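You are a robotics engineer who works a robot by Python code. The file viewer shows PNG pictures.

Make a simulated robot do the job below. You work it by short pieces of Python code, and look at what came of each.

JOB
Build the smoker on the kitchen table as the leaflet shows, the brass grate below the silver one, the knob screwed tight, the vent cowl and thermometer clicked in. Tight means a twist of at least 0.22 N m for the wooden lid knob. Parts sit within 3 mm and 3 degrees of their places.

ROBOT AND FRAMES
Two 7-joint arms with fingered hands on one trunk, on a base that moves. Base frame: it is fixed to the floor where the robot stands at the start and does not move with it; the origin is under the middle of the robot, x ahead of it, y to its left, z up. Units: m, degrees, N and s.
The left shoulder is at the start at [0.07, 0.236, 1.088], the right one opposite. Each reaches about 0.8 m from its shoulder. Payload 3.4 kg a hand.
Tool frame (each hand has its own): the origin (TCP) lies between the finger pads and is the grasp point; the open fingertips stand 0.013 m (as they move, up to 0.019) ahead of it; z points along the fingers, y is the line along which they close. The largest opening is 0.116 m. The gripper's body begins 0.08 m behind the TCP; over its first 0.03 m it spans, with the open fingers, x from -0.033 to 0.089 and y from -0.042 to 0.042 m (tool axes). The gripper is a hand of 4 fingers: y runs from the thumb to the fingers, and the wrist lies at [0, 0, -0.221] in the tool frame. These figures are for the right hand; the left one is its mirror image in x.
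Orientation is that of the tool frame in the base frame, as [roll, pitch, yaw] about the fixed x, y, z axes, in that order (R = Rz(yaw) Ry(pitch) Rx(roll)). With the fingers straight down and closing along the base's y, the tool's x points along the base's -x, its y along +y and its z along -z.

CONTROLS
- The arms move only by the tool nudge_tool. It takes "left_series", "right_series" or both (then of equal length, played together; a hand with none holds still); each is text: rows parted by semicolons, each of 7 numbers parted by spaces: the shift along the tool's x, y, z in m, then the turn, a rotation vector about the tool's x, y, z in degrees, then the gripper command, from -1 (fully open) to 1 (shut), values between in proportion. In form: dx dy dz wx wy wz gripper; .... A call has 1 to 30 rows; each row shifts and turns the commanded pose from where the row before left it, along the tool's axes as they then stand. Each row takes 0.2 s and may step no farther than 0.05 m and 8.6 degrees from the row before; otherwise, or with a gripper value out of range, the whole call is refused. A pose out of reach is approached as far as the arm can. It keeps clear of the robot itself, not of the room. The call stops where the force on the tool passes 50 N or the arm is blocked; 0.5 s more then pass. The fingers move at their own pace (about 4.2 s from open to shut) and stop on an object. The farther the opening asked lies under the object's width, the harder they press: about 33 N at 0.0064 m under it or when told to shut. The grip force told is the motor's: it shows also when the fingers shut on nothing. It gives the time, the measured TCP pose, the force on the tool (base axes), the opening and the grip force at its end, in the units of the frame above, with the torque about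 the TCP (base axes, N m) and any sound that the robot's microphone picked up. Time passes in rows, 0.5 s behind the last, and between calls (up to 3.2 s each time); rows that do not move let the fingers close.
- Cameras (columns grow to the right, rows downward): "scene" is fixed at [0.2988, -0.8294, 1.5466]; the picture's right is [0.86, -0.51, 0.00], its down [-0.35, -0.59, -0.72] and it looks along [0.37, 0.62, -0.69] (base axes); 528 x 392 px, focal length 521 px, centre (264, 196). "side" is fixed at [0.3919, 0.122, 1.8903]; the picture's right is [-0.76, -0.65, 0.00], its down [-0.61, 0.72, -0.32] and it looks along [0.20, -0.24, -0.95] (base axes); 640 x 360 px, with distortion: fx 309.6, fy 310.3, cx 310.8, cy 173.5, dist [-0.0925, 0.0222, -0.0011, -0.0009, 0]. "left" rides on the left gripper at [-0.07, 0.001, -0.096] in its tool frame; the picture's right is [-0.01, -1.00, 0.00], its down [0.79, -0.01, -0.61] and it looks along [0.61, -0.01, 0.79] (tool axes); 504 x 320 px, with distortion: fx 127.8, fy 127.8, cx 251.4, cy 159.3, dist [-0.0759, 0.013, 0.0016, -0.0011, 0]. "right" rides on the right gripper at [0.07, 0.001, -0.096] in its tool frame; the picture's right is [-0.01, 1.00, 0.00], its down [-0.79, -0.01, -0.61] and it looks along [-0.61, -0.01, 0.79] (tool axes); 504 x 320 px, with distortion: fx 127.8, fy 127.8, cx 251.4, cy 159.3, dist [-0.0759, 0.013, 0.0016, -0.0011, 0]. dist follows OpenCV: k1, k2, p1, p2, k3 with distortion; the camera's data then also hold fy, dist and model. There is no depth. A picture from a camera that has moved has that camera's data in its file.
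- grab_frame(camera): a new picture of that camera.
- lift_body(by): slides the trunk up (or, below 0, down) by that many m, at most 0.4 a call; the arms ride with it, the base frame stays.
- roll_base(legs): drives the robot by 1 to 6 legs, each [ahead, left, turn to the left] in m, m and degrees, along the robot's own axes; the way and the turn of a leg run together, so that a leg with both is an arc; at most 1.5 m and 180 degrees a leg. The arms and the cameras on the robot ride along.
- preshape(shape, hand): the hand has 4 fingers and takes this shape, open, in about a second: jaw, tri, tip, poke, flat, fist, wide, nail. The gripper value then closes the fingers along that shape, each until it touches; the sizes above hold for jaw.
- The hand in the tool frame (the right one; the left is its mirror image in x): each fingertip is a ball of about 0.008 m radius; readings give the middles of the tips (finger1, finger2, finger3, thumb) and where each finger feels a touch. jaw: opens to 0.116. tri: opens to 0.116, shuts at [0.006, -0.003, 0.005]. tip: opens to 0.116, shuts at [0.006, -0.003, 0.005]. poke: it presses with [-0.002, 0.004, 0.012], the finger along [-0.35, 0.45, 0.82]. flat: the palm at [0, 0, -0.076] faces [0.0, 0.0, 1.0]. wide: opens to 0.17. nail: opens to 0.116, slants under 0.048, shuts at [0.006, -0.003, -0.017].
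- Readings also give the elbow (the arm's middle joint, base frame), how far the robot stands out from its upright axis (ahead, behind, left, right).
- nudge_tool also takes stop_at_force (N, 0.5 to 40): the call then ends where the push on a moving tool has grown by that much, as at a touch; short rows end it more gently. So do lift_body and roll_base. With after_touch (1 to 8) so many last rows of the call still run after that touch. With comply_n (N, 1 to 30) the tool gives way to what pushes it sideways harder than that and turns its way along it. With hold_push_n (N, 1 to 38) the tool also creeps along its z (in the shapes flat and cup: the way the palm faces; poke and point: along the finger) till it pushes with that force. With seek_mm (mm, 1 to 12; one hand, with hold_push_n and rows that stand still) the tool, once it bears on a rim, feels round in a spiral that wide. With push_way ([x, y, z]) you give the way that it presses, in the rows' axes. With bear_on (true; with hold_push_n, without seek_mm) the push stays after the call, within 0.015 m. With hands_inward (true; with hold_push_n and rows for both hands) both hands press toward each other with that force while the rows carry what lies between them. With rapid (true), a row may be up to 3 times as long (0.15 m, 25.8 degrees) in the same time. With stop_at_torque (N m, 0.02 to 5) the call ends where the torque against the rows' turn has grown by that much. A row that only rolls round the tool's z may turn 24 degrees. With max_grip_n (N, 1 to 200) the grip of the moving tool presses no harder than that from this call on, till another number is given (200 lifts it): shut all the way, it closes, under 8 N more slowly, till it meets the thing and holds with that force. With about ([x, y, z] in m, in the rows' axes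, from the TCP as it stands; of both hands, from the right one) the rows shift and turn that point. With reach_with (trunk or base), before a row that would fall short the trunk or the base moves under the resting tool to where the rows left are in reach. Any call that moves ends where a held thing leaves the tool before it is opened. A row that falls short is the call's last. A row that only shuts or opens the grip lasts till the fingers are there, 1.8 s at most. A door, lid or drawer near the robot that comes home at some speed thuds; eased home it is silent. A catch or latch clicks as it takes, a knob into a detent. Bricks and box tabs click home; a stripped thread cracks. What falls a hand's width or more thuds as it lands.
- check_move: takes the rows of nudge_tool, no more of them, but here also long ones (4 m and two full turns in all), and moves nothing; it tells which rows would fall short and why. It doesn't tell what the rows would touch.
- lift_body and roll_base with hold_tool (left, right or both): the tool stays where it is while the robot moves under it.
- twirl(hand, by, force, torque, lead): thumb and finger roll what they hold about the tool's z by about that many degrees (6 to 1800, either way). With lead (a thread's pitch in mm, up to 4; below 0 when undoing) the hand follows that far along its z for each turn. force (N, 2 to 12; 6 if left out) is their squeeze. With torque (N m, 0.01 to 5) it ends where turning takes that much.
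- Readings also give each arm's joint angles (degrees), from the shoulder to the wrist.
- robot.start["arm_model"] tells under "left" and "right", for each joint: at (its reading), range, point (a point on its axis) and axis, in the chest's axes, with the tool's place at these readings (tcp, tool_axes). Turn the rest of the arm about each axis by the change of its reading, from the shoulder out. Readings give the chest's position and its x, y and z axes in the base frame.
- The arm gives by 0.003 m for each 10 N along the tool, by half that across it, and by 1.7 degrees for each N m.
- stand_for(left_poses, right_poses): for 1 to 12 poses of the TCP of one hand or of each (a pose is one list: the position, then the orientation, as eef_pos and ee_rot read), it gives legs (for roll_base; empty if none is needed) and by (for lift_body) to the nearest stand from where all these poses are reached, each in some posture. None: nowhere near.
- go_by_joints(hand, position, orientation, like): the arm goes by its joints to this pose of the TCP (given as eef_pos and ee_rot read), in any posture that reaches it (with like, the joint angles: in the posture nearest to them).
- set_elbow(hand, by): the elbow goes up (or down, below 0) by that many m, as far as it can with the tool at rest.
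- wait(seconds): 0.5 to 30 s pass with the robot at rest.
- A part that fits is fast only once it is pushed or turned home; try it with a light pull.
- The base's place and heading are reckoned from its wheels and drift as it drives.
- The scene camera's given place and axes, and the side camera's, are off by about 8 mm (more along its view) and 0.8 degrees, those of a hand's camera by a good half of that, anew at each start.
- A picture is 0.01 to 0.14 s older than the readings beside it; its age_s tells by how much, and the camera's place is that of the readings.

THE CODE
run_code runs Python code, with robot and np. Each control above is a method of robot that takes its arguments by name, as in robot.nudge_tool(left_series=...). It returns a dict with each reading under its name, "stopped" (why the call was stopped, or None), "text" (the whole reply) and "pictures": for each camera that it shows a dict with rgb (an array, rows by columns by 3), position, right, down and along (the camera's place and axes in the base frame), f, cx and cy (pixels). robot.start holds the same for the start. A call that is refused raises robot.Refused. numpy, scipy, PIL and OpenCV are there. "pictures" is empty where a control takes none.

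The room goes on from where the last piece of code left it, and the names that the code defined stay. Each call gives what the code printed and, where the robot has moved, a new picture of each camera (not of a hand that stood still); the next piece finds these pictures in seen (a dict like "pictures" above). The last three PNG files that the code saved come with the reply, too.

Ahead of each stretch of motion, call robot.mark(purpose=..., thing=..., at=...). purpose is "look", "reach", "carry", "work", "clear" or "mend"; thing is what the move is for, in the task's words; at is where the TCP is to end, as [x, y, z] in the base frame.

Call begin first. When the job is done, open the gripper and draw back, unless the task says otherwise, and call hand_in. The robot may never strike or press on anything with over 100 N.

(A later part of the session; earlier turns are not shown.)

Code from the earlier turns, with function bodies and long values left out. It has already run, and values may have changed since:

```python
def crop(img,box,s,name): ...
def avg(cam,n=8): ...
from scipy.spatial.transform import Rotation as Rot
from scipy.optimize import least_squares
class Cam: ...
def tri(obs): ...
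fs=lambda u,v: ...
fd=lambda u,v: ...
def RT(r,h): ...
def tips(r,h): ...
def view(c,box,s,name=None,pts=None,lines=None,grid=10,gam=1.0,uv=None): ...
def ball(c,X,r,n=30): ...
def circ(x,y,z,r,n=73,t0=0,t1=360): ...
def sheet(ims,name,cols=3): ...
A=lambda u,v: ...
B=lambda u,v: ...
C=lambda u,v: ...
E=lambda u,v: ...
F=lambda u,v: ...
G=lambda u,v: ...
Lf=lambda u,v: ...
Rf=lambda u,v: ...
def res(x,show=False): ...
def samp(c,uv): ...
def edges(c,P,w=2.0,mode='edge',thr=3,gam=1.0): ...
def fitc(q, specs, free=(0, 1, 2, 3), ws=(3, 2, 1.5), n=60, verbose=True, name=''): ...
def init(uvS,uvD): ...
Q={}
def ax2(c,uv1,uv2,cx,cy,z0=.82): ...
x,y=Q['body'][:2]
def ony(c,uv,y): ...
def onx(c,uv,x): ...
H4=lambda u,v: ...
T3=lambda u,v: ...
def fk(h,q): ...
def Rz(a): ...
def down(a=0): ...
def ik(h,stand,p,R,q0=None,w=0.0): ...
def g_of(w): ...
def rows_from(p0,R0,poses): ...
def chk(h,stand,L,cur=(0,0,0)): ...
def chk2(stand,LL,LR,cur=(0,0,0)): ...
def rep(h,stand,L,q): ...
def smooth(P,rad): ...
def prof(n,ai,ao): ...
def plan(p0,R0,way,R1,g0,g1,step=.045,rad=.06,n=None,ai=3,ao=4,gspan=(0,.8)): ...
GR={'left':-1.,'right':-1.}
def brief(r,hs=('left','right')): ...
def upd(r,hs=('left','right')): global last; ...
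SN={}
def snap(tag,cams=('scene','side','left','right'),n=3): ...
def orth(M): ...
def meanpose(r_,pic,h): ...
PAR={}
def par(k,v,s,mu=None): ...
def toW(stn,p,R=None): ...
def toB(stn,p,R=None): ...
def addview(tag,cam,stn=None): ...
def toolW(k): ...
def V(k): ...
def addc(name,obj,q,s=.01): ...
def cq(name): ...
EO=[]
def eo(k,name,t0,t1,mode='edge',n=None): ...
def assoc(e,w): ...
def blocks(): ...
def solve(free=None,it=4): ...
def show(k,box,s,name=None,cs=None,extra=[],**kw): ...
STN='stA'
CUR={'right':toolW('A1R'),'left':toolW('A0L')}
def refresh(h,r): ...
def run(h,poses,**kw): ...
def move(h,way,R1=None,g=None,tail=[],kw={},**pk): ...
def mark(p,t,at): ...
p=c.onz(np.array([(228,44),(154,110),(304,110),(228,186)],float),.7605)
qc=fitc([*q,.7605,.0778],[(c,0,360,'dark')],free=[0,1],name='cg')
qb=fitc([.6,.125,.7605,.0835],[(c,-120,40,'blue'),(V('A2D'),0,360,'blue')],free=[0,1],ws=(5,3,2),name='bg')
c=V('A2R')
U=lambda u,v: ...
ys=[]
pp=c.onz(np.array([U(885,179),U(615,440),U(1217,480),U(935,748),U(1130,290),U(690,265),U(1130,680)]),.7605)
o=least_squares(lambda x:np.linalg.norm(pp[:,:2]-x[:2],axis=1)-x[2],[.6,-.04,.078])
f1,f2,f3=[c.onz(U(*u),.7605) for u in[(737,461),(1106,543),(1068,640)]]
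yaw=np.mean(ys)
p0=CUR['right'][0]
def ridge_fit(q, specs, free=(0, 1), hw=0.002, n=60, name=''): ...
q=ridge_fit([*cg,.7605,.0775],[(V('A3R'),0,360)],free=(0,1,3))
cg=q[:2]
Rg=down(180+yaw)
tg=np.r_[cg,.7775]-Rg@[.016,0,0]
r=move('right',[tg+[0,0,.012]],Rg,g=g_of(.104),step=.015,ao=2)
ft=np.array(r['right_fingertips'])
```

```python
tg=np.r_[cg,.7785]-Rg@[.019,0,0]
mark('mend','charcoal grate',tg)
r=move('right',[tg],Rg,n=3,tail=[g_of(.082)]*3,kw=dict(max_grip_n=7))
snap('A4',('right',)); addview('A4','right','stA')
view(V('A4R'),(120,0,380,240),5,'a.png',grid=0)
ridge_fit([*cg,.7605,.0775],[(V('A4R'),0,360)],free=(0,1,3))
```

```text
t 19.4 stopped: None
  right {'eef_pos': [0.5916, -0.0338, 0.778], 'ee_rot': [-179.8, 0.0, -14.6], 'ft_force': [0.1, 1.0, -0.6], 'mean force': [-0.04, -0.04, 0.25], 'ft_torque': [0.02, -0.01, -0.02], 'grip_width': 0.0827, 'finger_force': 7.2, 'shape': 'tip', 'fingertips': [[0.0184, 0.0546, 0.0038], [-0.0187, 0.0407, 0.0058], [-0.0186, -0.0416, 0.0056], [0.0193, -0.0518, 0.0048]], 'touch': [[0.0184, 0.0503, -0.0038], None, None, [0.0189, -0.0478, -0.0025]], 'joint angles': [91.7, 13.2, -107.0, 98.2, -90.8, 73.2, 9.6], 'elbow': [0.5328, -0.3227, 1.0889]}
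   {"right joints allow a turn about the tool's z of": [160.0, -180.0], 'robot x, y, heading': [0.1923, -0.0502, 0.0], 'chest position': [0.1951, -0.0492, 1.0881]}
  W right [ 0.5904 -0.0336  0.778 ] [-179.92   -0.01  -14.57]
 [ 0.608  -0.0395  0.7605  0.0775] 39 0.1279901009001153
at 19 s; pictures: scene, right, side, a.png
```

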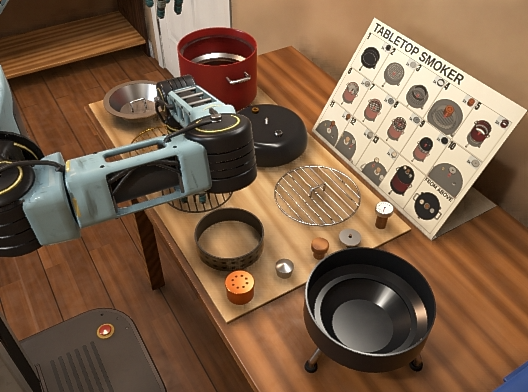

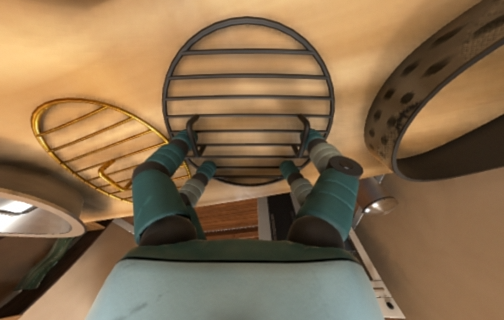

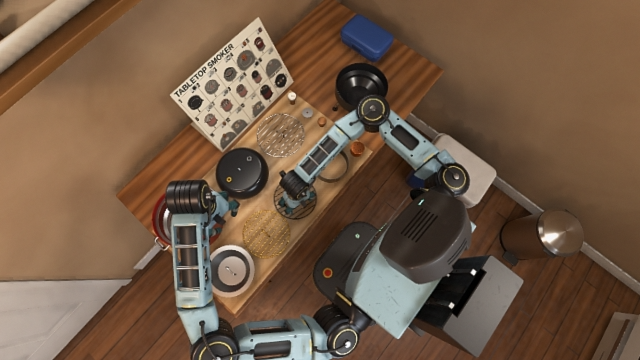

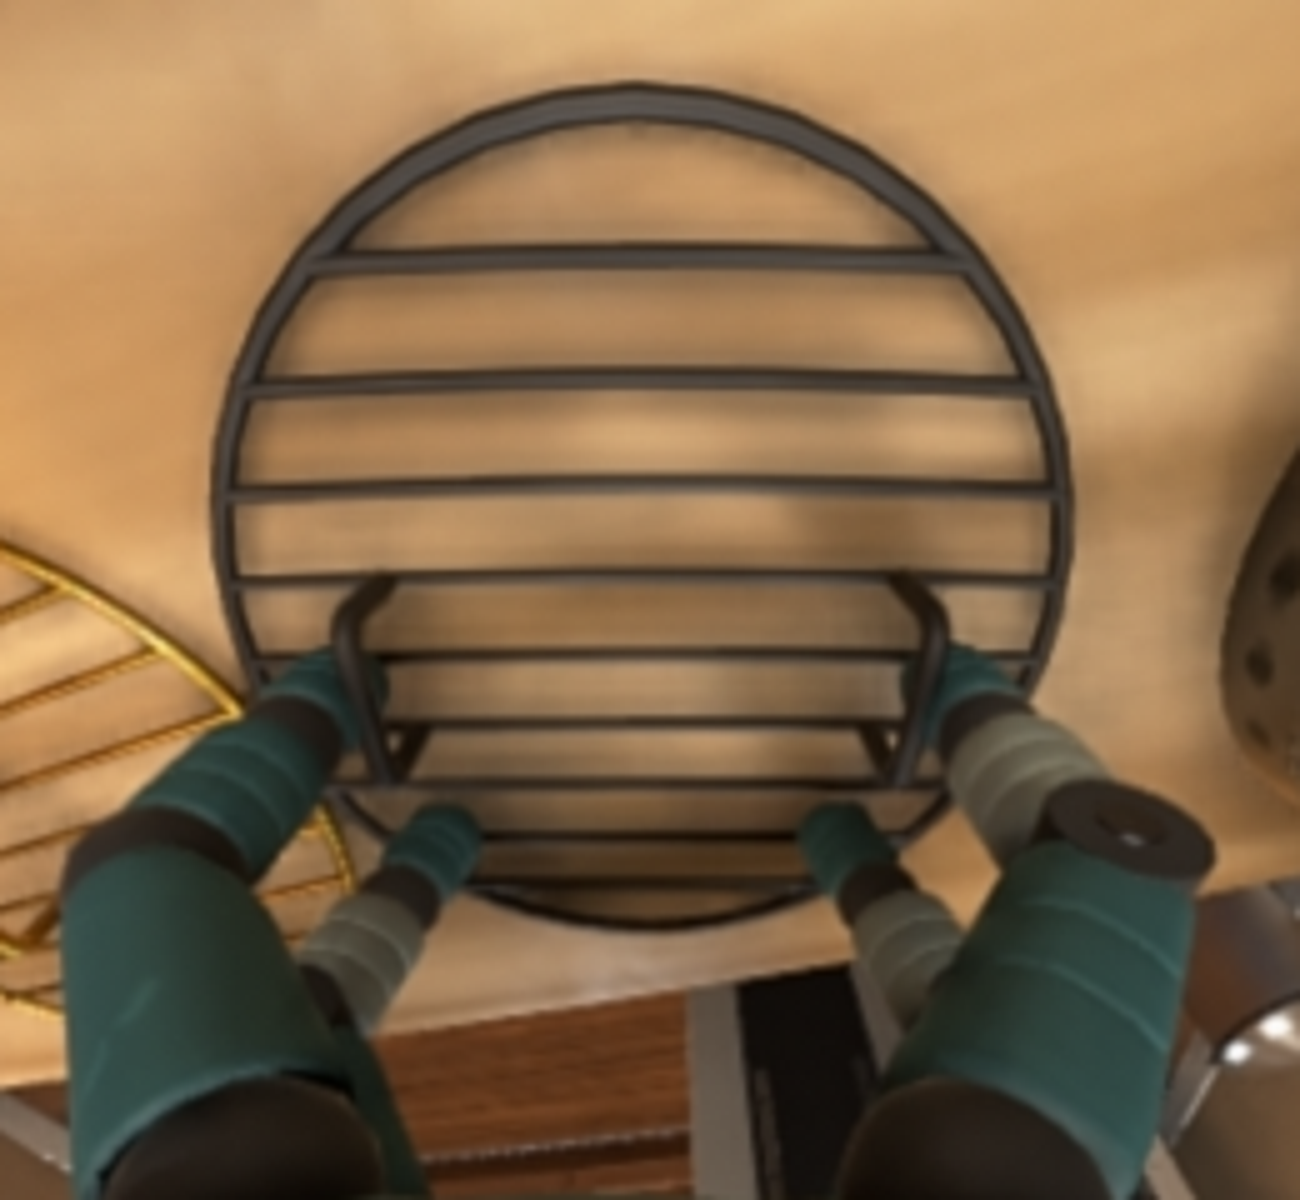

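```python
p,R=toolW('A4R'); off=R.T@(np.array([.608,-.0395,.7605])-p); print(off)
Rt=down(180); bc=PAR['obowl'].copy()
tg=np.r_[bc,.8274]-Rt@off
mark('carry','charcoal grate',tg)
p0=CUR['right'][0]
r=move('right',[[p0[0],p0[1],.90],[tg[0],tg[1],.965],tg+[0,0,.012]],Rt,step=.04,rad=[.09,.05])
snap('A5',('scene','side','right'))
for c in('scene','side','right'): addview('A5',c,'stA')
p,R=toolW('A5R'); g=p+R@off
show('A5R',(80,0,420,260),4,'a.png',cs=['bowl','b_ledge in','b_floor','b_ledge out'],extra=[circ(*g,.0775)],gam=.55)
show('A5S',(290,240,450,392),7,'b.png',cs=['bowl'],extra=[circ(*g,.0775)],gam=.55)
```

```text
[0.0185 0.0013 0.0175]
t 25.0 stopped: None
  right {'eef_pos': [0.6638, -0.5093, 0.856], 'ee_rot': [179.9, 0.3, -0.5], 'ft_force': [-0.4, -0.9, -1.3], 'ft_torque': [0.0, 0.04, 0.01], 'grip_width': 0.0807, 'finger_force': 4.8, 'shape': 'tip', 'fingertips': [[0.0189, 0.0553, 0.005], [-0.0187, 0.0386, 0.0051], [-0.0187, -0.0387, 0.0055], [0.0188, -0.0522, 0.0049]], 'touch': [[0.0193, 0.0506, -0.0032], None, None, [0.0193, -0.0467, -0.003]], 'joint angles': [100.5, 74.7, -104.2, 87.0, -87.2, 86.3, -77.7], 'elbow': [0.3589, -0.5417, 1.0989]}
   {"right joints allow a turn about the tool's z of": [250.0, -90.0], 'robot x, y, heading': [0.1923, -0.0503, 0.0], 'chest position': [0.1958, -0.0512, 1.0888]}
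  W right [ 0.6633 -0.5098  0.8569] [179.82   0.35  -0.46]
at 25 s; pictures: scene, right, side, a.png, b.png
```

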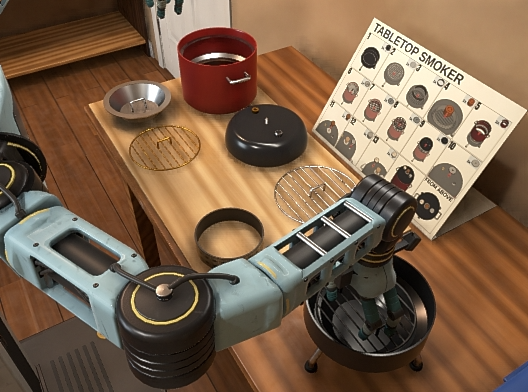

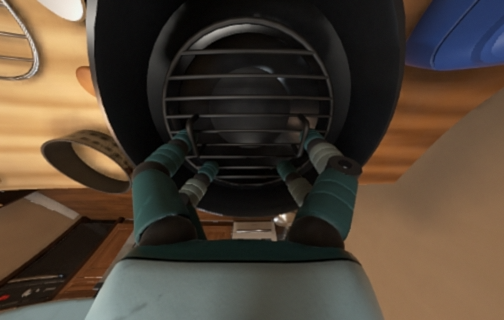

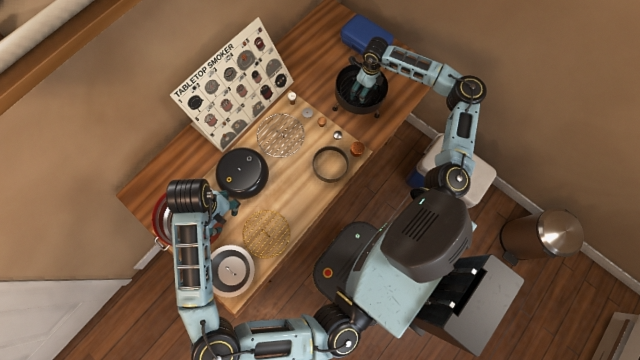

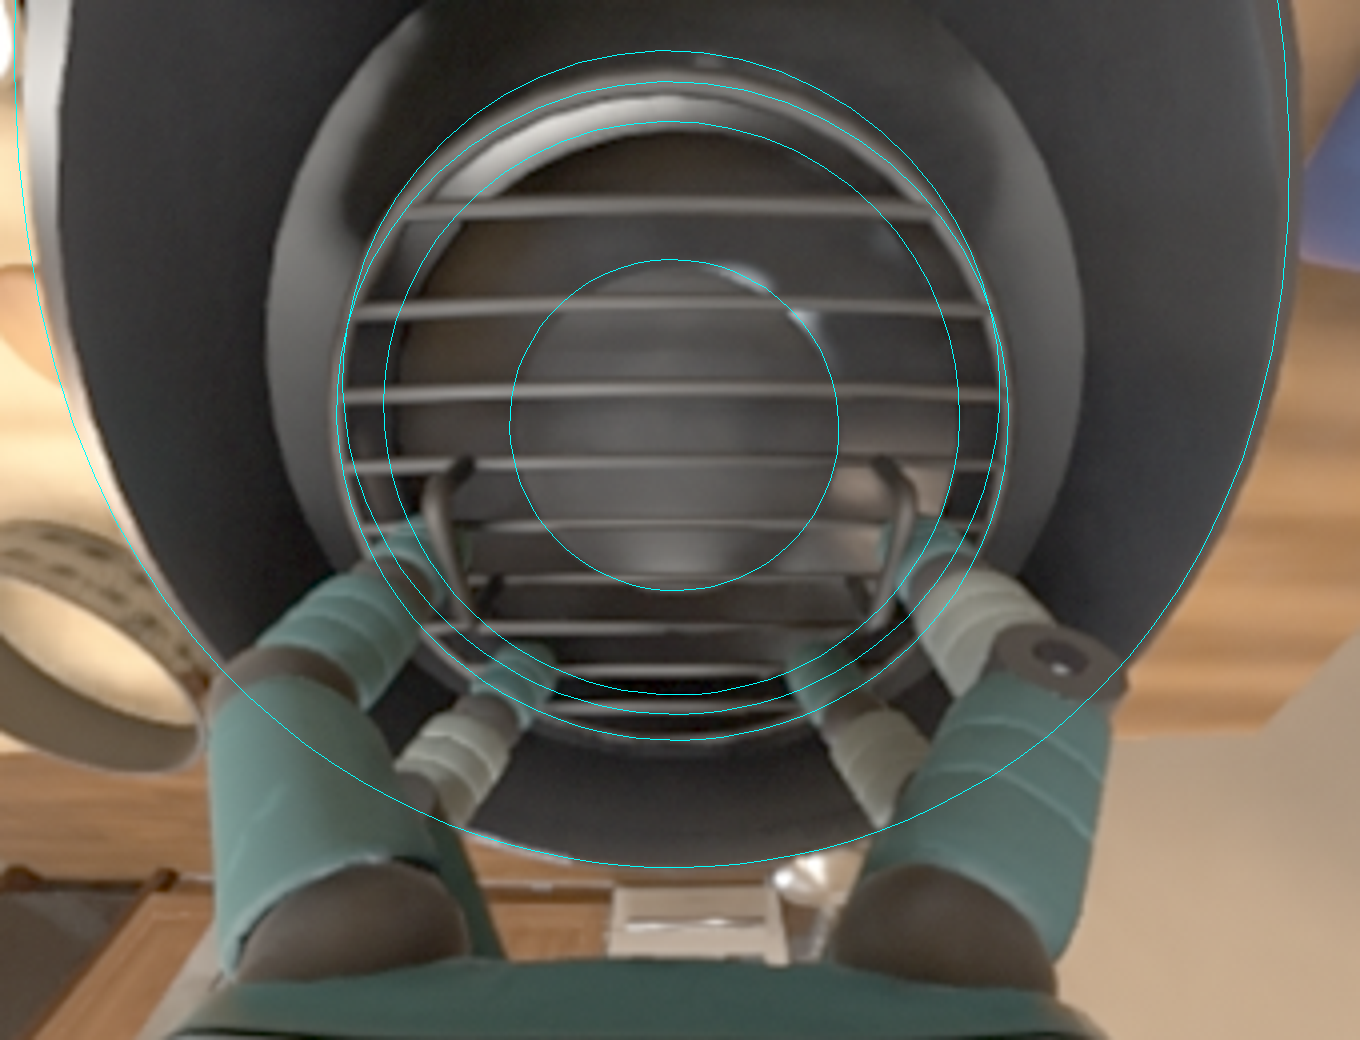

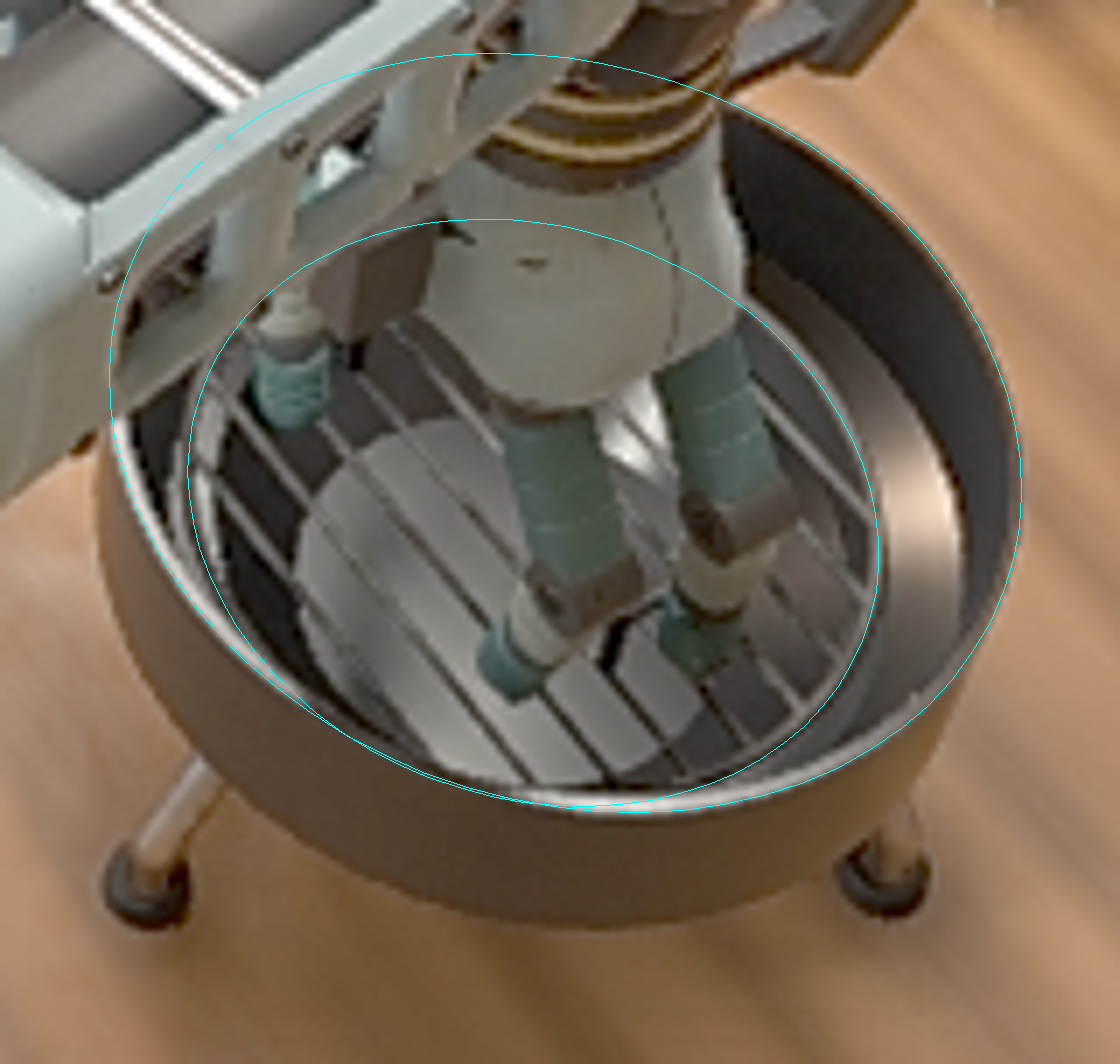

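```python
print(r['pictures']['right']['position'],SN['A5']['right']['position'],robot.grab_frame(camera='right')['pictures']['right']['position'],seen['right']['position'])
addc('b_wall','bowl',Q['b_wall bot']); addc('bowli','bowl',[*bc,.8734,.097])
def reg(k,specs,ws=(4,2,1.2),full=False):
    n0=len(EO)
    for s in specs: eo(k,*s)
    for w in ws:
        for e in EO[n0:]: assoc(e,w)
        solve(None if full else ['n'+k],it=3)
    print(k,'pose',toolW(k)[0],'n',PAR['n'+k]*1000)
reg('A5R',[('bowl',60,115),('bowl',240,300),('bowl',165,195),('b_wall',20,100),('b_wall',260,340),('b_floor',0,360)],full=True)
print(PAR['obowl'],PAR['stA'],PAR['right'],cq('bowl'),cq('b_ledge in'))
def tcirc(x,r,n=60,t0=0,t1=360): return circ(0,0,0,r,n,t0,t1)@Rot.from_rotvec([x[3],x[4],0]).as_matrix().T+x[:3]
def fit5(x,r,specs,free=range(5),ws=(4,2,1.5),n=60):
    x=np.array(x,float); free=list(free)
    for w in ws:
        D=[edges(c,tcirc(x,r,n,t0,t1),w,m,thr=1.5) for c,t0,t1,m in specs]
        def f(y):
            xx=x.copy(); xx[free]=y
            return np.concatenate([((c.proj(tcirc(xx,r,n,t0,t1))-e)*nn).sum(1)[ok] for (c,t0,t1,m),(e,nn,ok) in zip(specs,D)])
        o=least_squares(f,x[free],loss='cauchy',f_scale=.4,x_scale=.001); x[free]=o.x
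    print('fit5',x[:3],np.degrees(x[3:]),len(o.fun),np.median(abs(o.fun))); return x
p,R=toolW('A5R'); g=p+R@off; print(g)
x=fit5([*g,0,0.03],.0775,[(V('A5R'),-100,100,'bright'),(V('A5R'),160,200,'bright'),(V('A5S'),-50,10,'bright')])
show('A5R',(80,0,420,260),4,'a.png',extra=[tcirc(x,.0775)],gam=.55)
```

```text
Traceback (most recent call last):
  File "code26", line 2, in <module>
    print(r['pictures']['right']['position'],SN['A5']['right']['position'],robot.grab_frame(camera='right')['pictures']['right']['position'],seen['right']['position'])
          ~~~~~~~~~~~~~^^^^^^^^^
KeyError: 'right'
at 25 s; pictures: none, as the robot has not moved
```

```python
print(SN['A5']['right']['position'],robot.grab_frame(camera='right')['pictures']['right']['position'],seen['right']['position'])
addc('b_wall','bowl',Q['b_wall bot']); addc('bowli','bowl',[*bc,.8734,.097])
def reg(k,specs,ws=(4,2,1.2),full=False):
    n0=len(EO)
    for s in specs: eo(k,*s)
    for w in ws:
        for e in EO[n0:]: assoc(e,w)
        solve(None if full else ['n'+k],it=3)
    print(k,'pose',toolW(k)[0],'n',PAR['n'+k]*1000)
def look(tag,cams):
    snap(tag,cams)
    for c in cams: addview(tag,c,STN)
look('A5',('scene','side','right'))
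reg('A5R',[('bowl',60,115),('bowl',240,300),('bowl',165,195),('b_wall',20,100),('b_wall',260,340),('b_floor',0,360)],full=True)
print(PAR['obowl'],PAR['stA'],PAR['right'],cq('bowl'),cq('b_ledge in'))
def tcirc(x,r,n=60,t0=0,t1=360): return circ(0,0,0,r,n,t0,t1)@Rot.from_rotvec([x[3],x[4],0]).as_matrix().T+x[:3]
def fit5(x,r,specs,free=range(5),ws=(4,2,1.5),n=60):
    x=np.array(x,float); free=list(free)
    for w in ws:
        D=[edges(c,tcirc(x,r,n,t0,t1),w,m,thr=1.5) for c,t0,t1,m in specs]
        def f(y):
            xx=x.copy(); xx[free]=y
            return np.concatenate([((c.proj(tcirc(xx,r,n,t0,t1))-e)*nn).sum(1)[ok] for (c,t0,t1,m),(e,nn,ok) in zip(specs,D)])
        o=least_squares(f,x[free],loss='cauchy',f_scale=.4,x_scale=.001); x[free]=o.x
    print('fit5',x[:3],np.degrees(x[3:]),len(o.fun),np.median(abs(o.fun))); return x
p,R=toolW('A5R'); g=p+R@off; print(g)
x=fit5([*g,0,0.03],.0775,[(V('A5R'),-100,100,'bright'),(V('A5R'),160,200,'bright'),(V('A5S'),-50,10,'bright')])
show('A5R',(80,0,420,260),4,'a.png',extra=[tcirc(x,.0775)],gam=.55)
```

```text
[ 0.7356 -0.5114  0.9533] [ 0.7356 -0.5114  0.9533] [ 0.7356 -0.5114  0.9533]
A5R pose [ 0.6642 -0.5091  0.8569] n [ 0.1378  0.6171 -0.0136  0.5905  1.0923  0.0721]
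[ 0.6843 -0.5113] [-0.0006 -0.0001  0.0004] [ 0.0033 -0.001  -0.0006 -0.0005  0.003  -0.0021] [ 0.6843 -0.5113  0.8738  0.0996] [ 0.6843 -0.5113  0.8259  0.0723]
[ 0.6825 -0.5106  0.8392]
fit5 [ 0.6833 -0.5102  0.8395] [0.1239 0.3725] 165 0.20649622448947996
at 25 s; pictures: a.png
```

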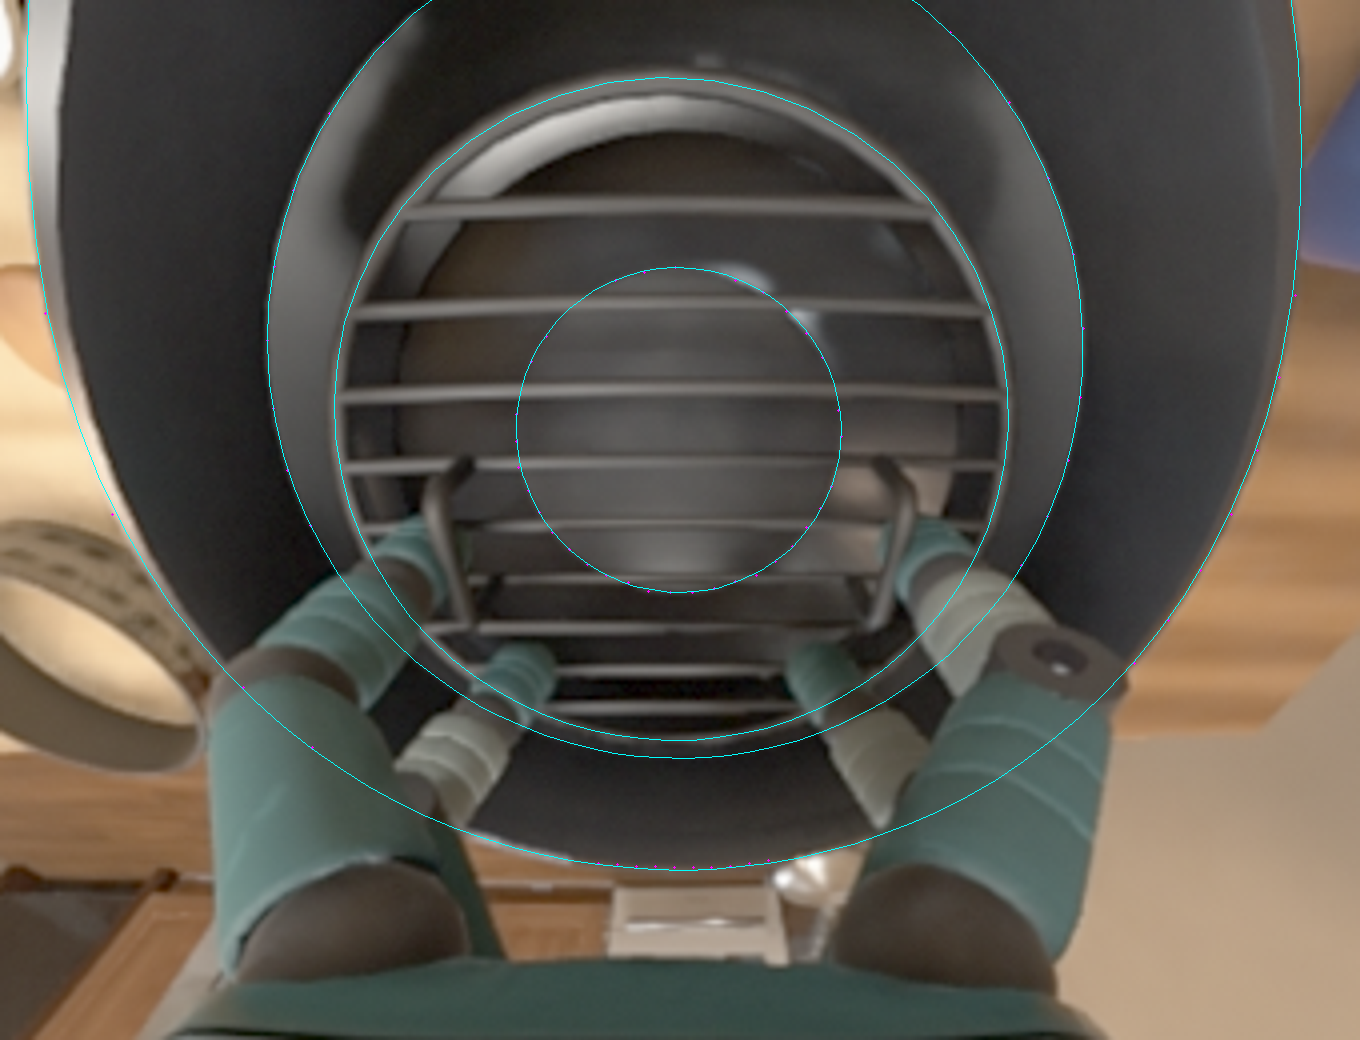

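```python
CUR['right']=toolW('A5R'); p0=CUR['right'][0]
tg=p0+[.0004,-.0008,-.012]
mark('carry','charcoal grate',tg)
r=move('right',[tg],n=4,kw=dict(stop_at_force=3))
look('A6',('scene','right'))
reg('A6R',[('bowl',60,115),('bowl',240,300),('bowl',165,195),('b_wall',20,100),('b_wall',260,340),('b_floor',0,360)])
p,R=toolW('A6R'); g=p+R@off; print(g)
x=fit5([*g,0,0.0],.0775,[(V('A6R'),-100,100,'bright'),(V('A6R'),160,200,'bright')],ws=(2,1.5))
```

```text
t 26.4 stopped: None
  right {'eef_pos': [0.6657, -0.5112, 0.8455], 'ee_rot': [179.9, 0.3, -0.4], 'ft_force': [0.2, 0.1, 0.3], 'ft_torque': [0.03, 0.01, 0.0], 'grip_width': 0.0863, 'finger_force': 6.8, 'shape': 'tip', 'fingertips': [[0.0184, 0.0552, 0.004], [-0.0198, 0.0447, 0.0064], [-0.0191, -0.0444, 0.0055], [0.0188, -0.0522, 0.0049]], 'touch': [[0.0184, 0.0486, -0.0028], None, None, [0.0189, -0.0485, -0.0028]], 'joint angles': [99.0, 74.5, -104.5, 86.5, -87.4, 84.6, -77.9], 'elbow': [0.3611, -0.5418, 1.0961]}
   {"right joints allow a turn about the tool's z of": [250.0, -90.0], 'robot x, y, heading': [0.1923, -0.0503, 0.0], 'chest position': [0.1957, -0.051, 1.0888]}
  W right [ 0.6655 -0.5108  0.8451] [179.85   0.27  -0.38]
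A6R pose [ 0.6651 -0.5095  0.8452] n [-0.3838  1.2971  0.1012  0.3046  1.034   0.1598]
[ 0.6834 -0.5109  0.8276]
fit5 [ 0.6833 -0.5089  0.8282] [-1.5772 -0.5449] 108 0.1999697643172218
at 26 s; pictures: scene, right, side
```

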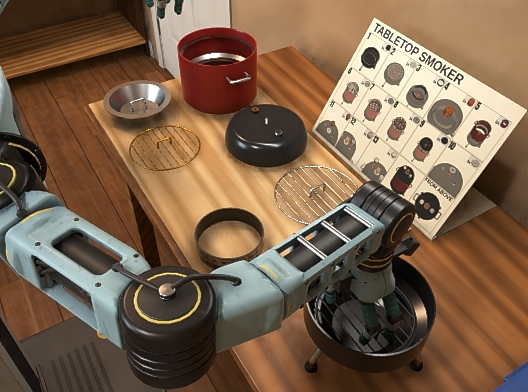

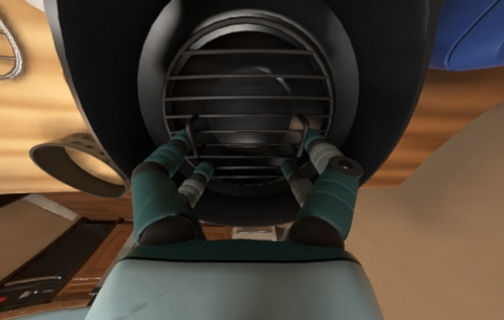

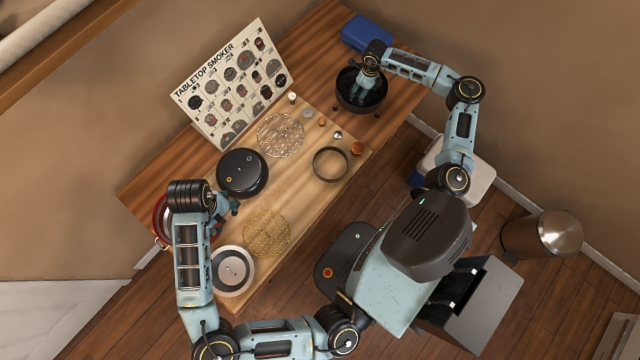

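```python
CUR['right']=toolW('A6R'); p0,R0_=CUR['right']
mark('clear','charcoal grate',p0)
run('right',[(p0,R0_,g_of(.112))])
p0=CUR['right'][0]; tg=np.r_[PAR['oring'],.835]
mark('reach','charcoal ring',tg)
move('right',[[p0[0],p0[1],.95],[tg[0],tg[1],.90],tg],down(180),g=-1,rad=[.06,.05])
r=upd(robot.preshape(shape='wide',hand='right'),('right',)); GR['right']=-1
look('A7',('scene','side','right'))
reg('A7R',[('ringb',-50,50),('ring',110,250),('ringbi',110,250)])
show('A7R',(100,0,400,240),4,'a.png',gam=.8)
x=fitc([*bc,.828,.0775],[(V('A7S'),-50,170,'bright')],free=[0,1],name='cg in bowl')
show('A7S',(290,240,450,392),7,'b.png',cs=['bowl'],extra=[circ(*PAR['obowl'],.828,.0775)],gam=.55)
```

```text
t 27.8 stopped: None
  right {'eef_pos': [0.6658, -0.5113, 0.8456], 'ee_rot': [179.9, 0.3, -0.5], 'ft_force': [0.1, -0.2, 0.4], 'mean force': [0.08, 0.2, -0.2], 'ft_torque': [-0.03, -0.02, 0.0], 'grip_width': 0.1117, 'finger_force': 0.1, 'shape': 'tip', 'fingertips': [[0.0187, 0.0646, 0.0039], [-0.0185, 0.0631, 0.0053], [-0.0188, -0.0641, 0.0057], [0.0191, -0.065, 0.0038]], 'joint angles': [99.0, 74.4, -104.5, 86.4, -87.4, 84.6, -77.9], 'elbow': [0.3611, -0.5418, 1.0961]}
   {"right joints allow a turn about the tool's z of": [250.0, -90.0], 'robot x, y, heading': [0.1923, -0.0503, 0.0], 'chest position': [0.1957, -0.051, 1.0888]}
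  W right [ 0.6656 -0.5108  0.8452] [179.82   0.26  -0.43]
t 31.6 stopped: None
  right {'eef_pos': [0.5922, -0.2179, 0.8354], 'ee_rot': [180.0, 0.0, 0.0], 'ft_force': [0.8, -0.2, -0.9], 'ft_torque': [0.03, 0.01, 0.01], 'grip_width': 0.1144, 'finger_force': 0.0, 'shape': 'tip', 'fingertips': [[0.0189, 0.0661, 0.0047], [-0.0189, 0.0656, 0.0048], [-0.0189, -0.0667, 0.0055], [0.0191, -0.0661, 0.0035]], 'joint angles': [97.7, 52.3, -104.0, 120.9, -90.1, 80.8, -21.9], 'elbow': [0.4514, -0.4841, 1.1062]}
   {"right joints allow a turn about the tool's z of": [190.0, -150.0], 'robot x, y, heading': [0.1923, -0.0502, 0.0], 'chest position': [0.195, -0.0509, 1.0892]}
  W right [ 0.592  -0.2179  0.8349] [179.94   0.03  -0.  ]
t 32.5 stopped: None
  right {'eef_pos': [0.5922, -0.2181, 0.8353], 'ee_rot': [180.0, 0.0, 0.0], 'ft_force': [0.3, -0.7, 0.7], 'ft_torque': [-0.01, -0.01, -0.03], 'grip_width': 0.1683, 'finger_force': 0.0, 'shape': 'wide', 'fingertips': [[0.0189, 0.0909, -0.0115], [-0.0193, 0.0943, -0.0126], [-0.0188, -0.0929, -0.0127], [0.0189, -0.0947, -0.0152]], 'joint angles': [97.7, 52.4, -104.0, 120.9, -90.1, 80.8, -21.9], 'elbow': [0.4514, -0.4841, 1.1062]}
   {'robot x, y, heading': [0.1923, -0.0503, 0.0], 'chest position': [0.195, -0.0509, 1.0892]}
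A7R pose [ 0.5915 -0.2178  0.8354] n [-0.5185  0.2679  0.597   0.1727  0.3723  0.0199]
cg in bowl [ 0.6845 -0.5097  0.828   0.0775] n 50 mad 0.18
at 32 s; pictures: scene, right, side, a.png, b.png
```

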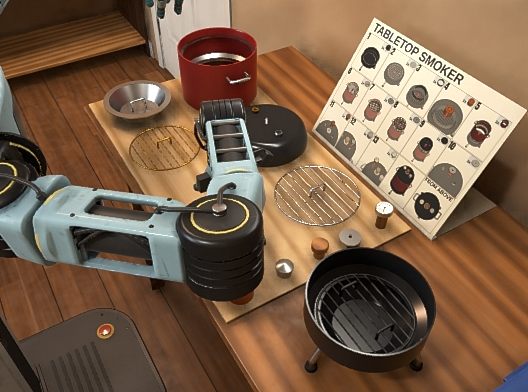

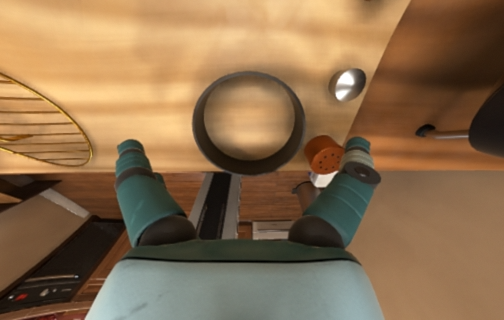

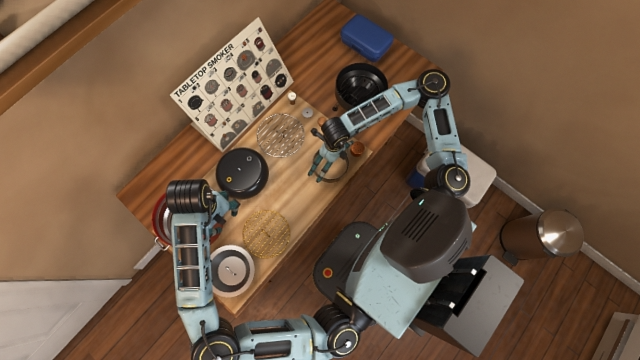

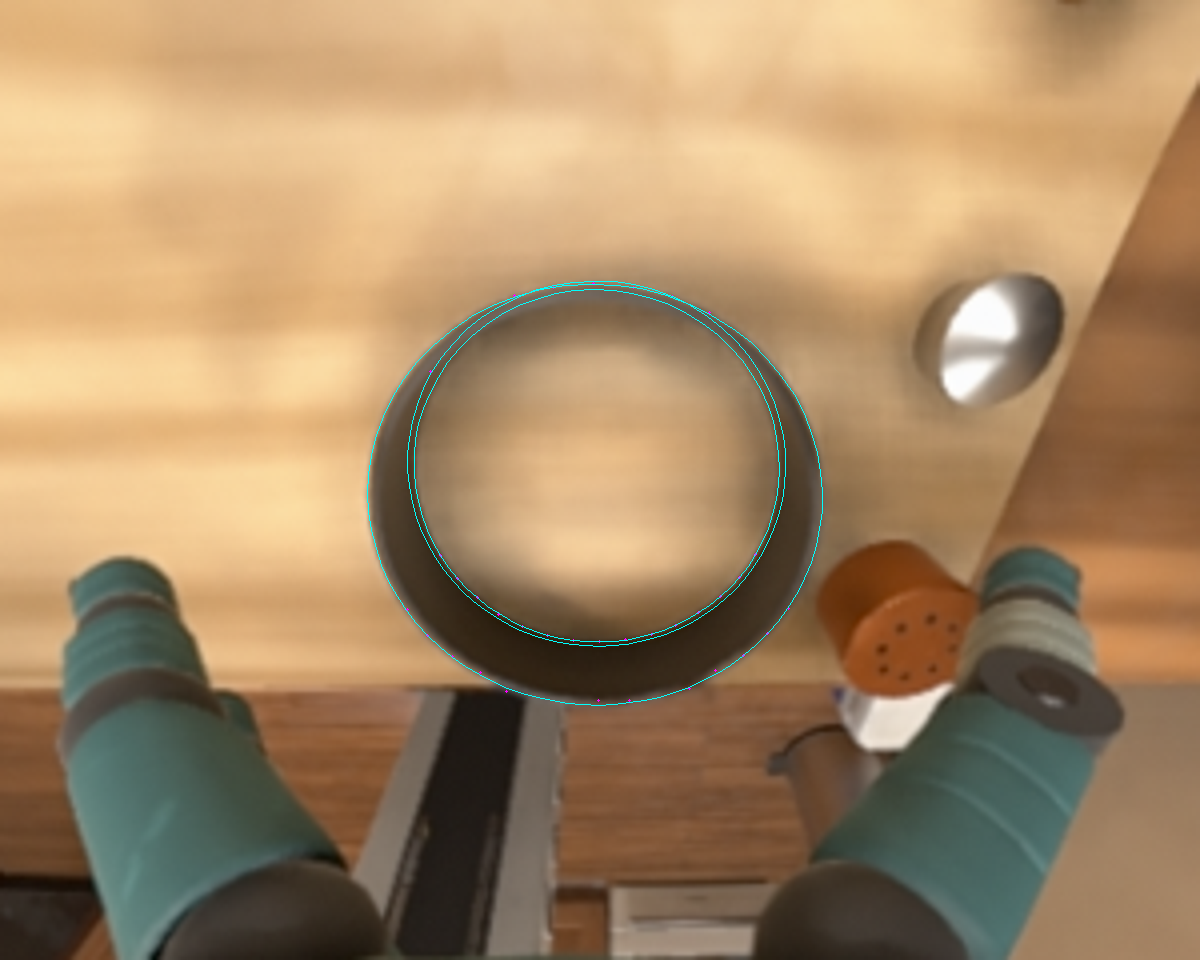

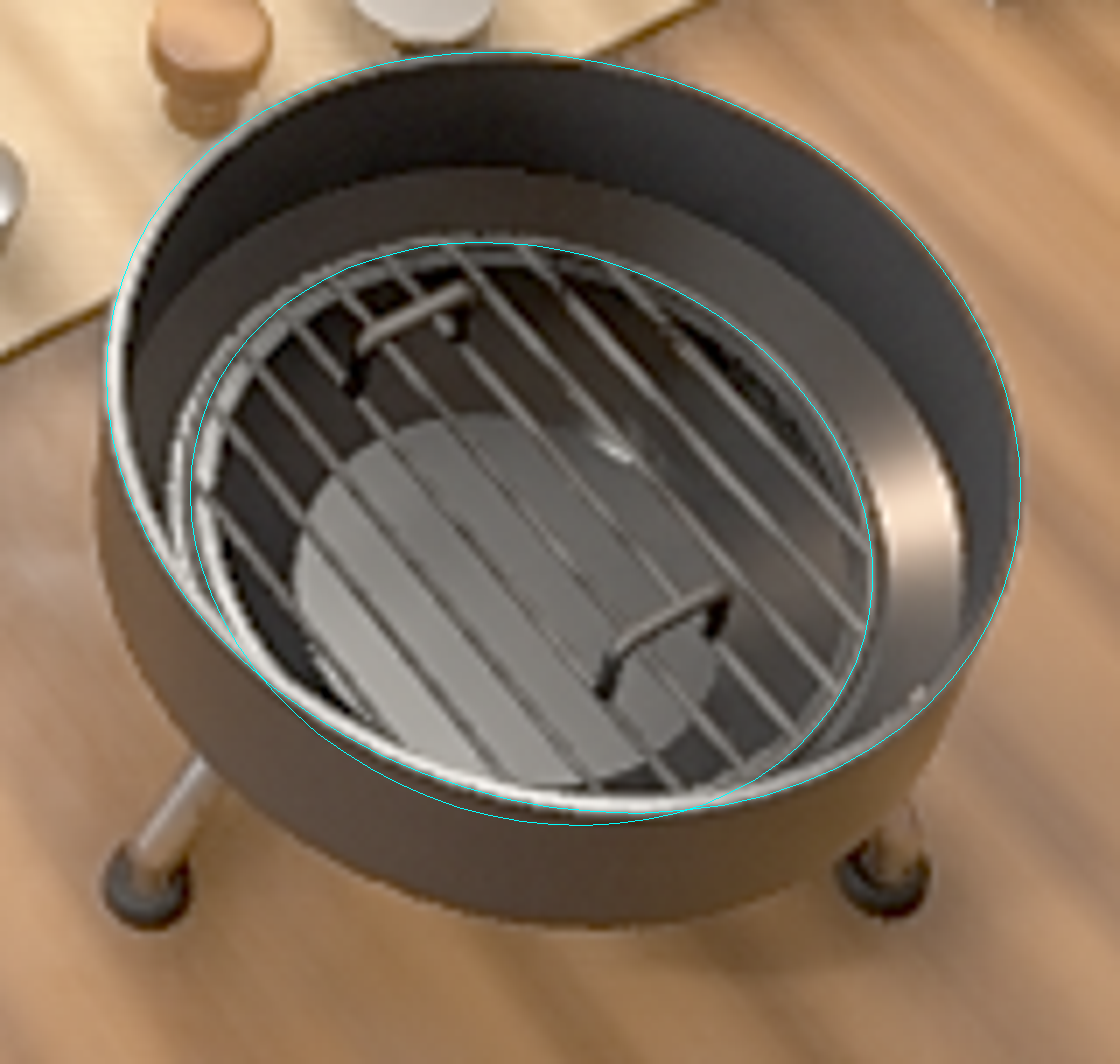

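```python
gw=lambda w:1-2*w/.17
CUR['right']=toolW('A7R'); oc=PAR['oring']
mark('reach','charcoal ring',[*oc,.77])
r=move('right',[[*oc,.805]],down(180),g=gw(.140),n=5,gspan=(0,.2),ao=2)
tz=np.array(r['right_fingertips'])[:,2].mean(); tz2=tz+(tz+.013)*.4; print(tz,tz2)
tg=np.r_[oc,.779+tz2]
r=move('right',[tg],down(180),step=.012,ai=2,tail=[gw(.112)]*3,kw=dict(max_grip_n=9))
look('A8',('right',))
view(V('A8R'),(80,0,420,260),4,'a.png',lines=[circ(*cq(n)) for n in('ring','ringb','ringbi','can')],grid=0)
```

```text
t 34.0 stopped: None
  right {'eef_pos': [0.5921, -0.2178, 0.8055], 'ee_rot': [180.0, 0.0, 0.0], 'ft_force': [0.3, -1.1, -0.3], 'ft_torque': [0.02, 0.01, 0.0], 'grip_width': 0.1413, 'finger_force': 0.0, 'shape': 'wide', 'fingertips': [[0.0188, 0.0766, -0.0028], [-0.0184, 0.0776, -0.0034], [-0.0189, -0.0782, -0.0032], [0.0185, -0.0783, -0.0031]], 'joint angles': [94.1, 51.5, -106.0, 119.8, -94.2, 77.7, -21.5], 'elbow': [0.4569, -0.4847, 1.0931]}
   {"right joints allow a turn about the tool's z of": [190.0, -150.0], 'robot x, y, heading': [0.1923, -0.0503, 0.0], 'chest position': [0.195, -0.0509, 1.0892]}
  W right [ 0.5913 -0.2181  0.8052] [179.94   0.04  -0.07]
-0.003125 0.0008249999999999993
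t 36.3 stopped: None
  right {'eef_pos': [0.5916, -0.2192, 0.7809], 'ee_rot': [-180.0, -0.2, 0.0], 'ft_force': [-0.4, -1.4, 4.6], 'mean force': [0.04, -0.43, 4.59], 'ft_torque': [-0.11, -0.01, -0.02], 'grip_width': 0.1377, 'finger_force': 4.6, 'shape': 'wide', 'fingertips': [[0.0188, 0.0752, -0.0012], [-0.0191, 0.0742, -0.0008], [-0.0194, -0.0736, -0.0006], [0.0188, -0.0744, -0.0011]], 'touch': [[0.0176, 0.0644, -0.0143], [-0.0184, 0.0635, -0.0145], [-0.0182, -0.0632, -0.0139], [0.0182, -0.0623, -0.014]], 'joint angles': [91.4, 51.0, -107.5, 118.8, -97.5, 75.1, -21.3], 'elbow': [0.4536, -0.4827, 1.0835]}
   {"right joints allow a turn about the tool's z of": [190.0, -150.0], 'robot x, y, heading': [0.1923, -0.0503, 0.0], 'chest position': [0.1945, -0.0509, 1.0892]}
  W right [ 0.5914 -0.2185  0.781 ] [179.99  -0.2    0.03]
at 36 s; pictures: scene, right, side, a.png
```

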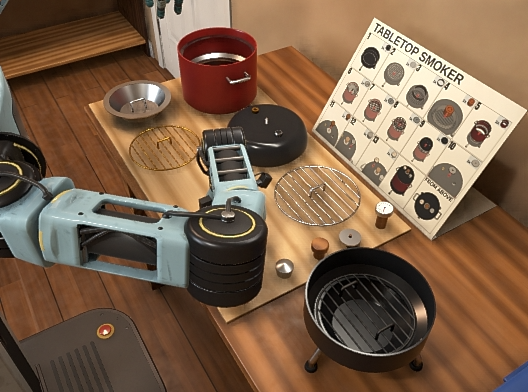

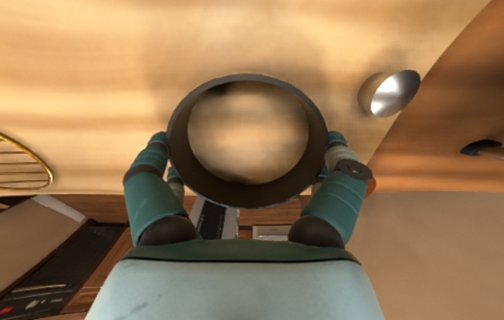

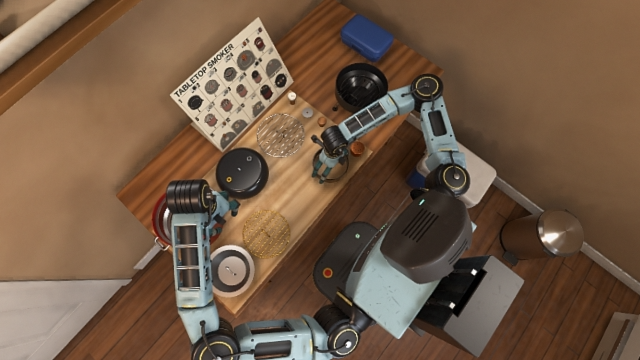

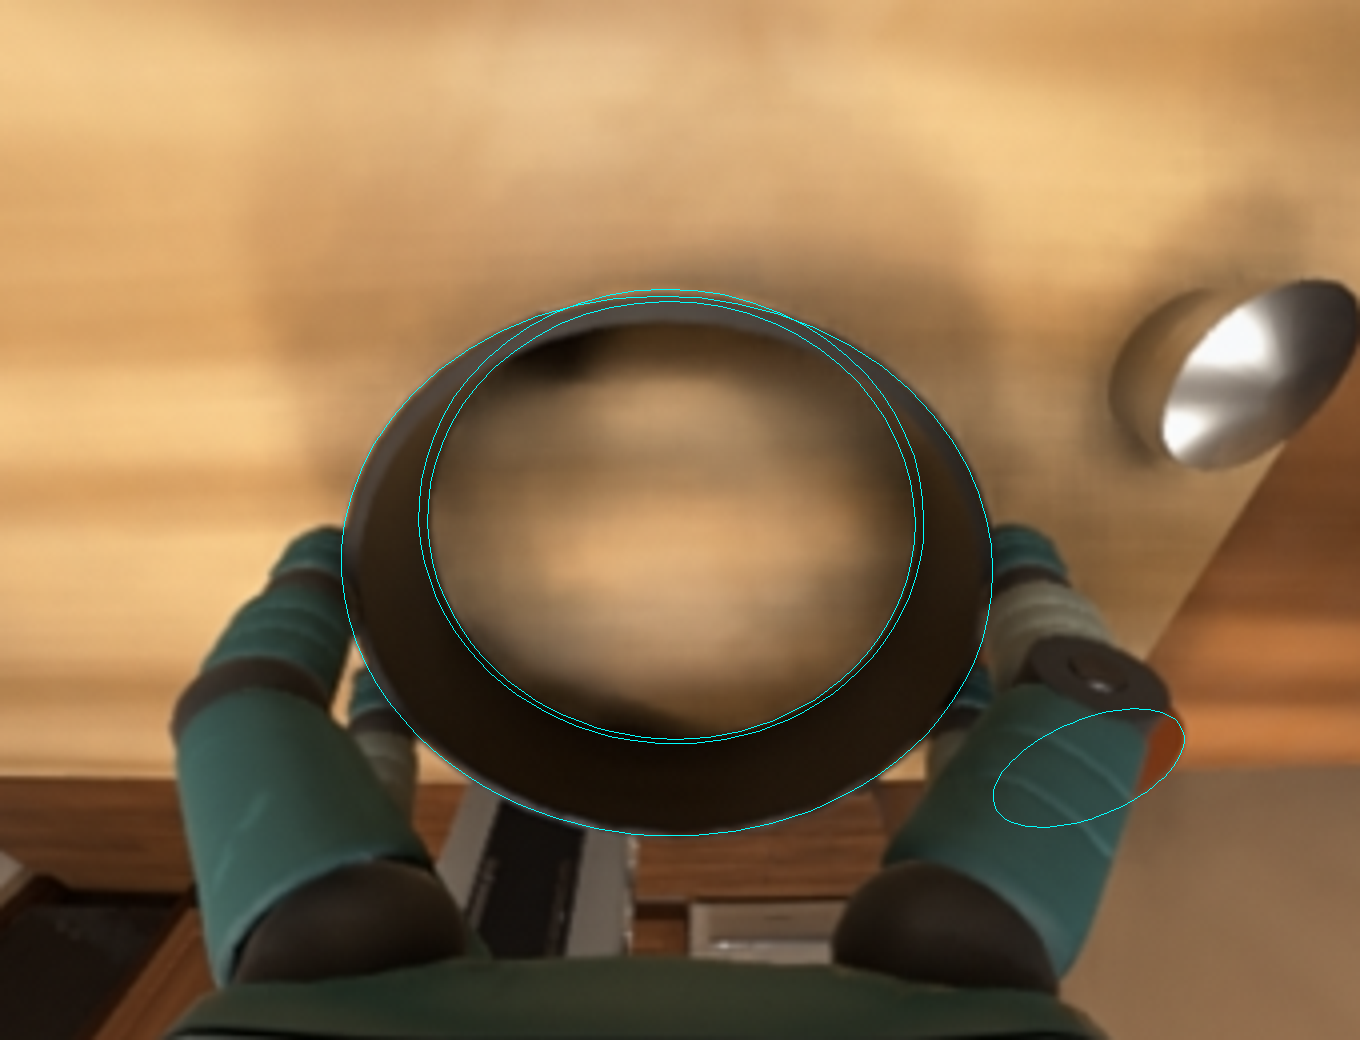

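```python
reg('A8R',[('ring',20,75),('ring',115,245),('ring',285,340),('ringbi',70,290)])
CUR['right']=toolW('A8R'); p0=CUR['right'][0]
mark('carry','charcoal ring',[*PAR['obowl'],.853])
r=move('right',[p0+[0,0,.025]],n=4,ao=2)
look('A9',('right',))
def intool(k,q0,specs,name=''):
    # held part: circles (dz,r,t0,t1) about one upright axis; returns its reference point in W and in the tool frame
    c=V(k); x=np.array(q0,float)
    for w in (4,2,1.2):
        D=[edges(c,circ(x[0],x[1],x[2]+dz,rr,40,t0,t1),w,thr=1.5) for dz,rr,t0,t1 in specs]
        f=lambda y:np.concatenate([((c.proj(circ(y[0],y[1],y[2]+dz,rr,40,t0,t1))-e)*nn).sum(1)[ok] for (dz,rr,t0,t1),(e,nn,ok) in zip(specs,D)])
        o=least_squares(f,x,loss='cauchy',f_scale=.4,x_scale=.001); x=o.x
    p,R=toolW(k); print(name,'W',x,'tool',R.T@(x-p),len(o.fun),np.round(np.median(abs(o.fun)),2)); return x,R.T@(x-p)
rs=[(0,cq('ring')[3],-75,75),(0,cq('ring')[3],115,245),(-.0355,cq('ringbi')[3],70,290)]
intool('A8R',cq('ring')[:3],rs)
x,off=intool('A9R',toolW('A9R')[0]+[0,0,.012],rs)
```

```text
A8R pose [ 0.5912 -0.2181  0.7813] n [-0.2086  0.4534  0.243   0.0531  0.1416 -0.0274]
t 37.7 stopped: None
  right {'eef_pos': [0.5925, -0.2187, 0.8049], 'ee_rot': [-179.7, -0.1, 0.0], 'ft_force': [-0.4, -0.6, -1.5], 'ft_torque': [0.0, 0.02, -0.01], 'grip_width': 0.1371, 'finger_force': 5.2, 'shape': 'wide', 'fingertips': [[0.019, 0.0732, 0.0003], [-0.0188, 0.0731, -0.0006], [-0.019, -0.0743, -0.0007], [0.0188, -0.0744, -0.0011]], 'touch': [[0.0164, 0.063, -0.0121], [-0.0166, 0.0622, -0.0122], [-0.0172, -0.0641, -0.012], [0.0181, -0.0644, -0.0118]], 'joint angles': [96.3, 51.8, -107.4, 120.3, -93.1, 76.9, -21.7], 'elbow': [0.4514, -0.4846, 1.0955]}
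   {"right joints allow a turn about the tool's z of": [190.0, -150.0], 'robot x, y, heading': [0.1923, -0.0502, 0.0], 'chest position': [0.1959, -0.0506, 1.0836]}
  W right [ 0.5921 -0.2185  0.8048] [-179.73   -0.2    -0.01]
 W [ 0.5918 -0.2187  0.7936] tool [ 0.0007  0.0006 -0.0123] 110 0.19
 W [ 0.5928 -0.2182  0.8139] tool [ 0.0007 -0.0003 -0.0091] 115 0.34
at 38 s; pictures: scene, right, side
```

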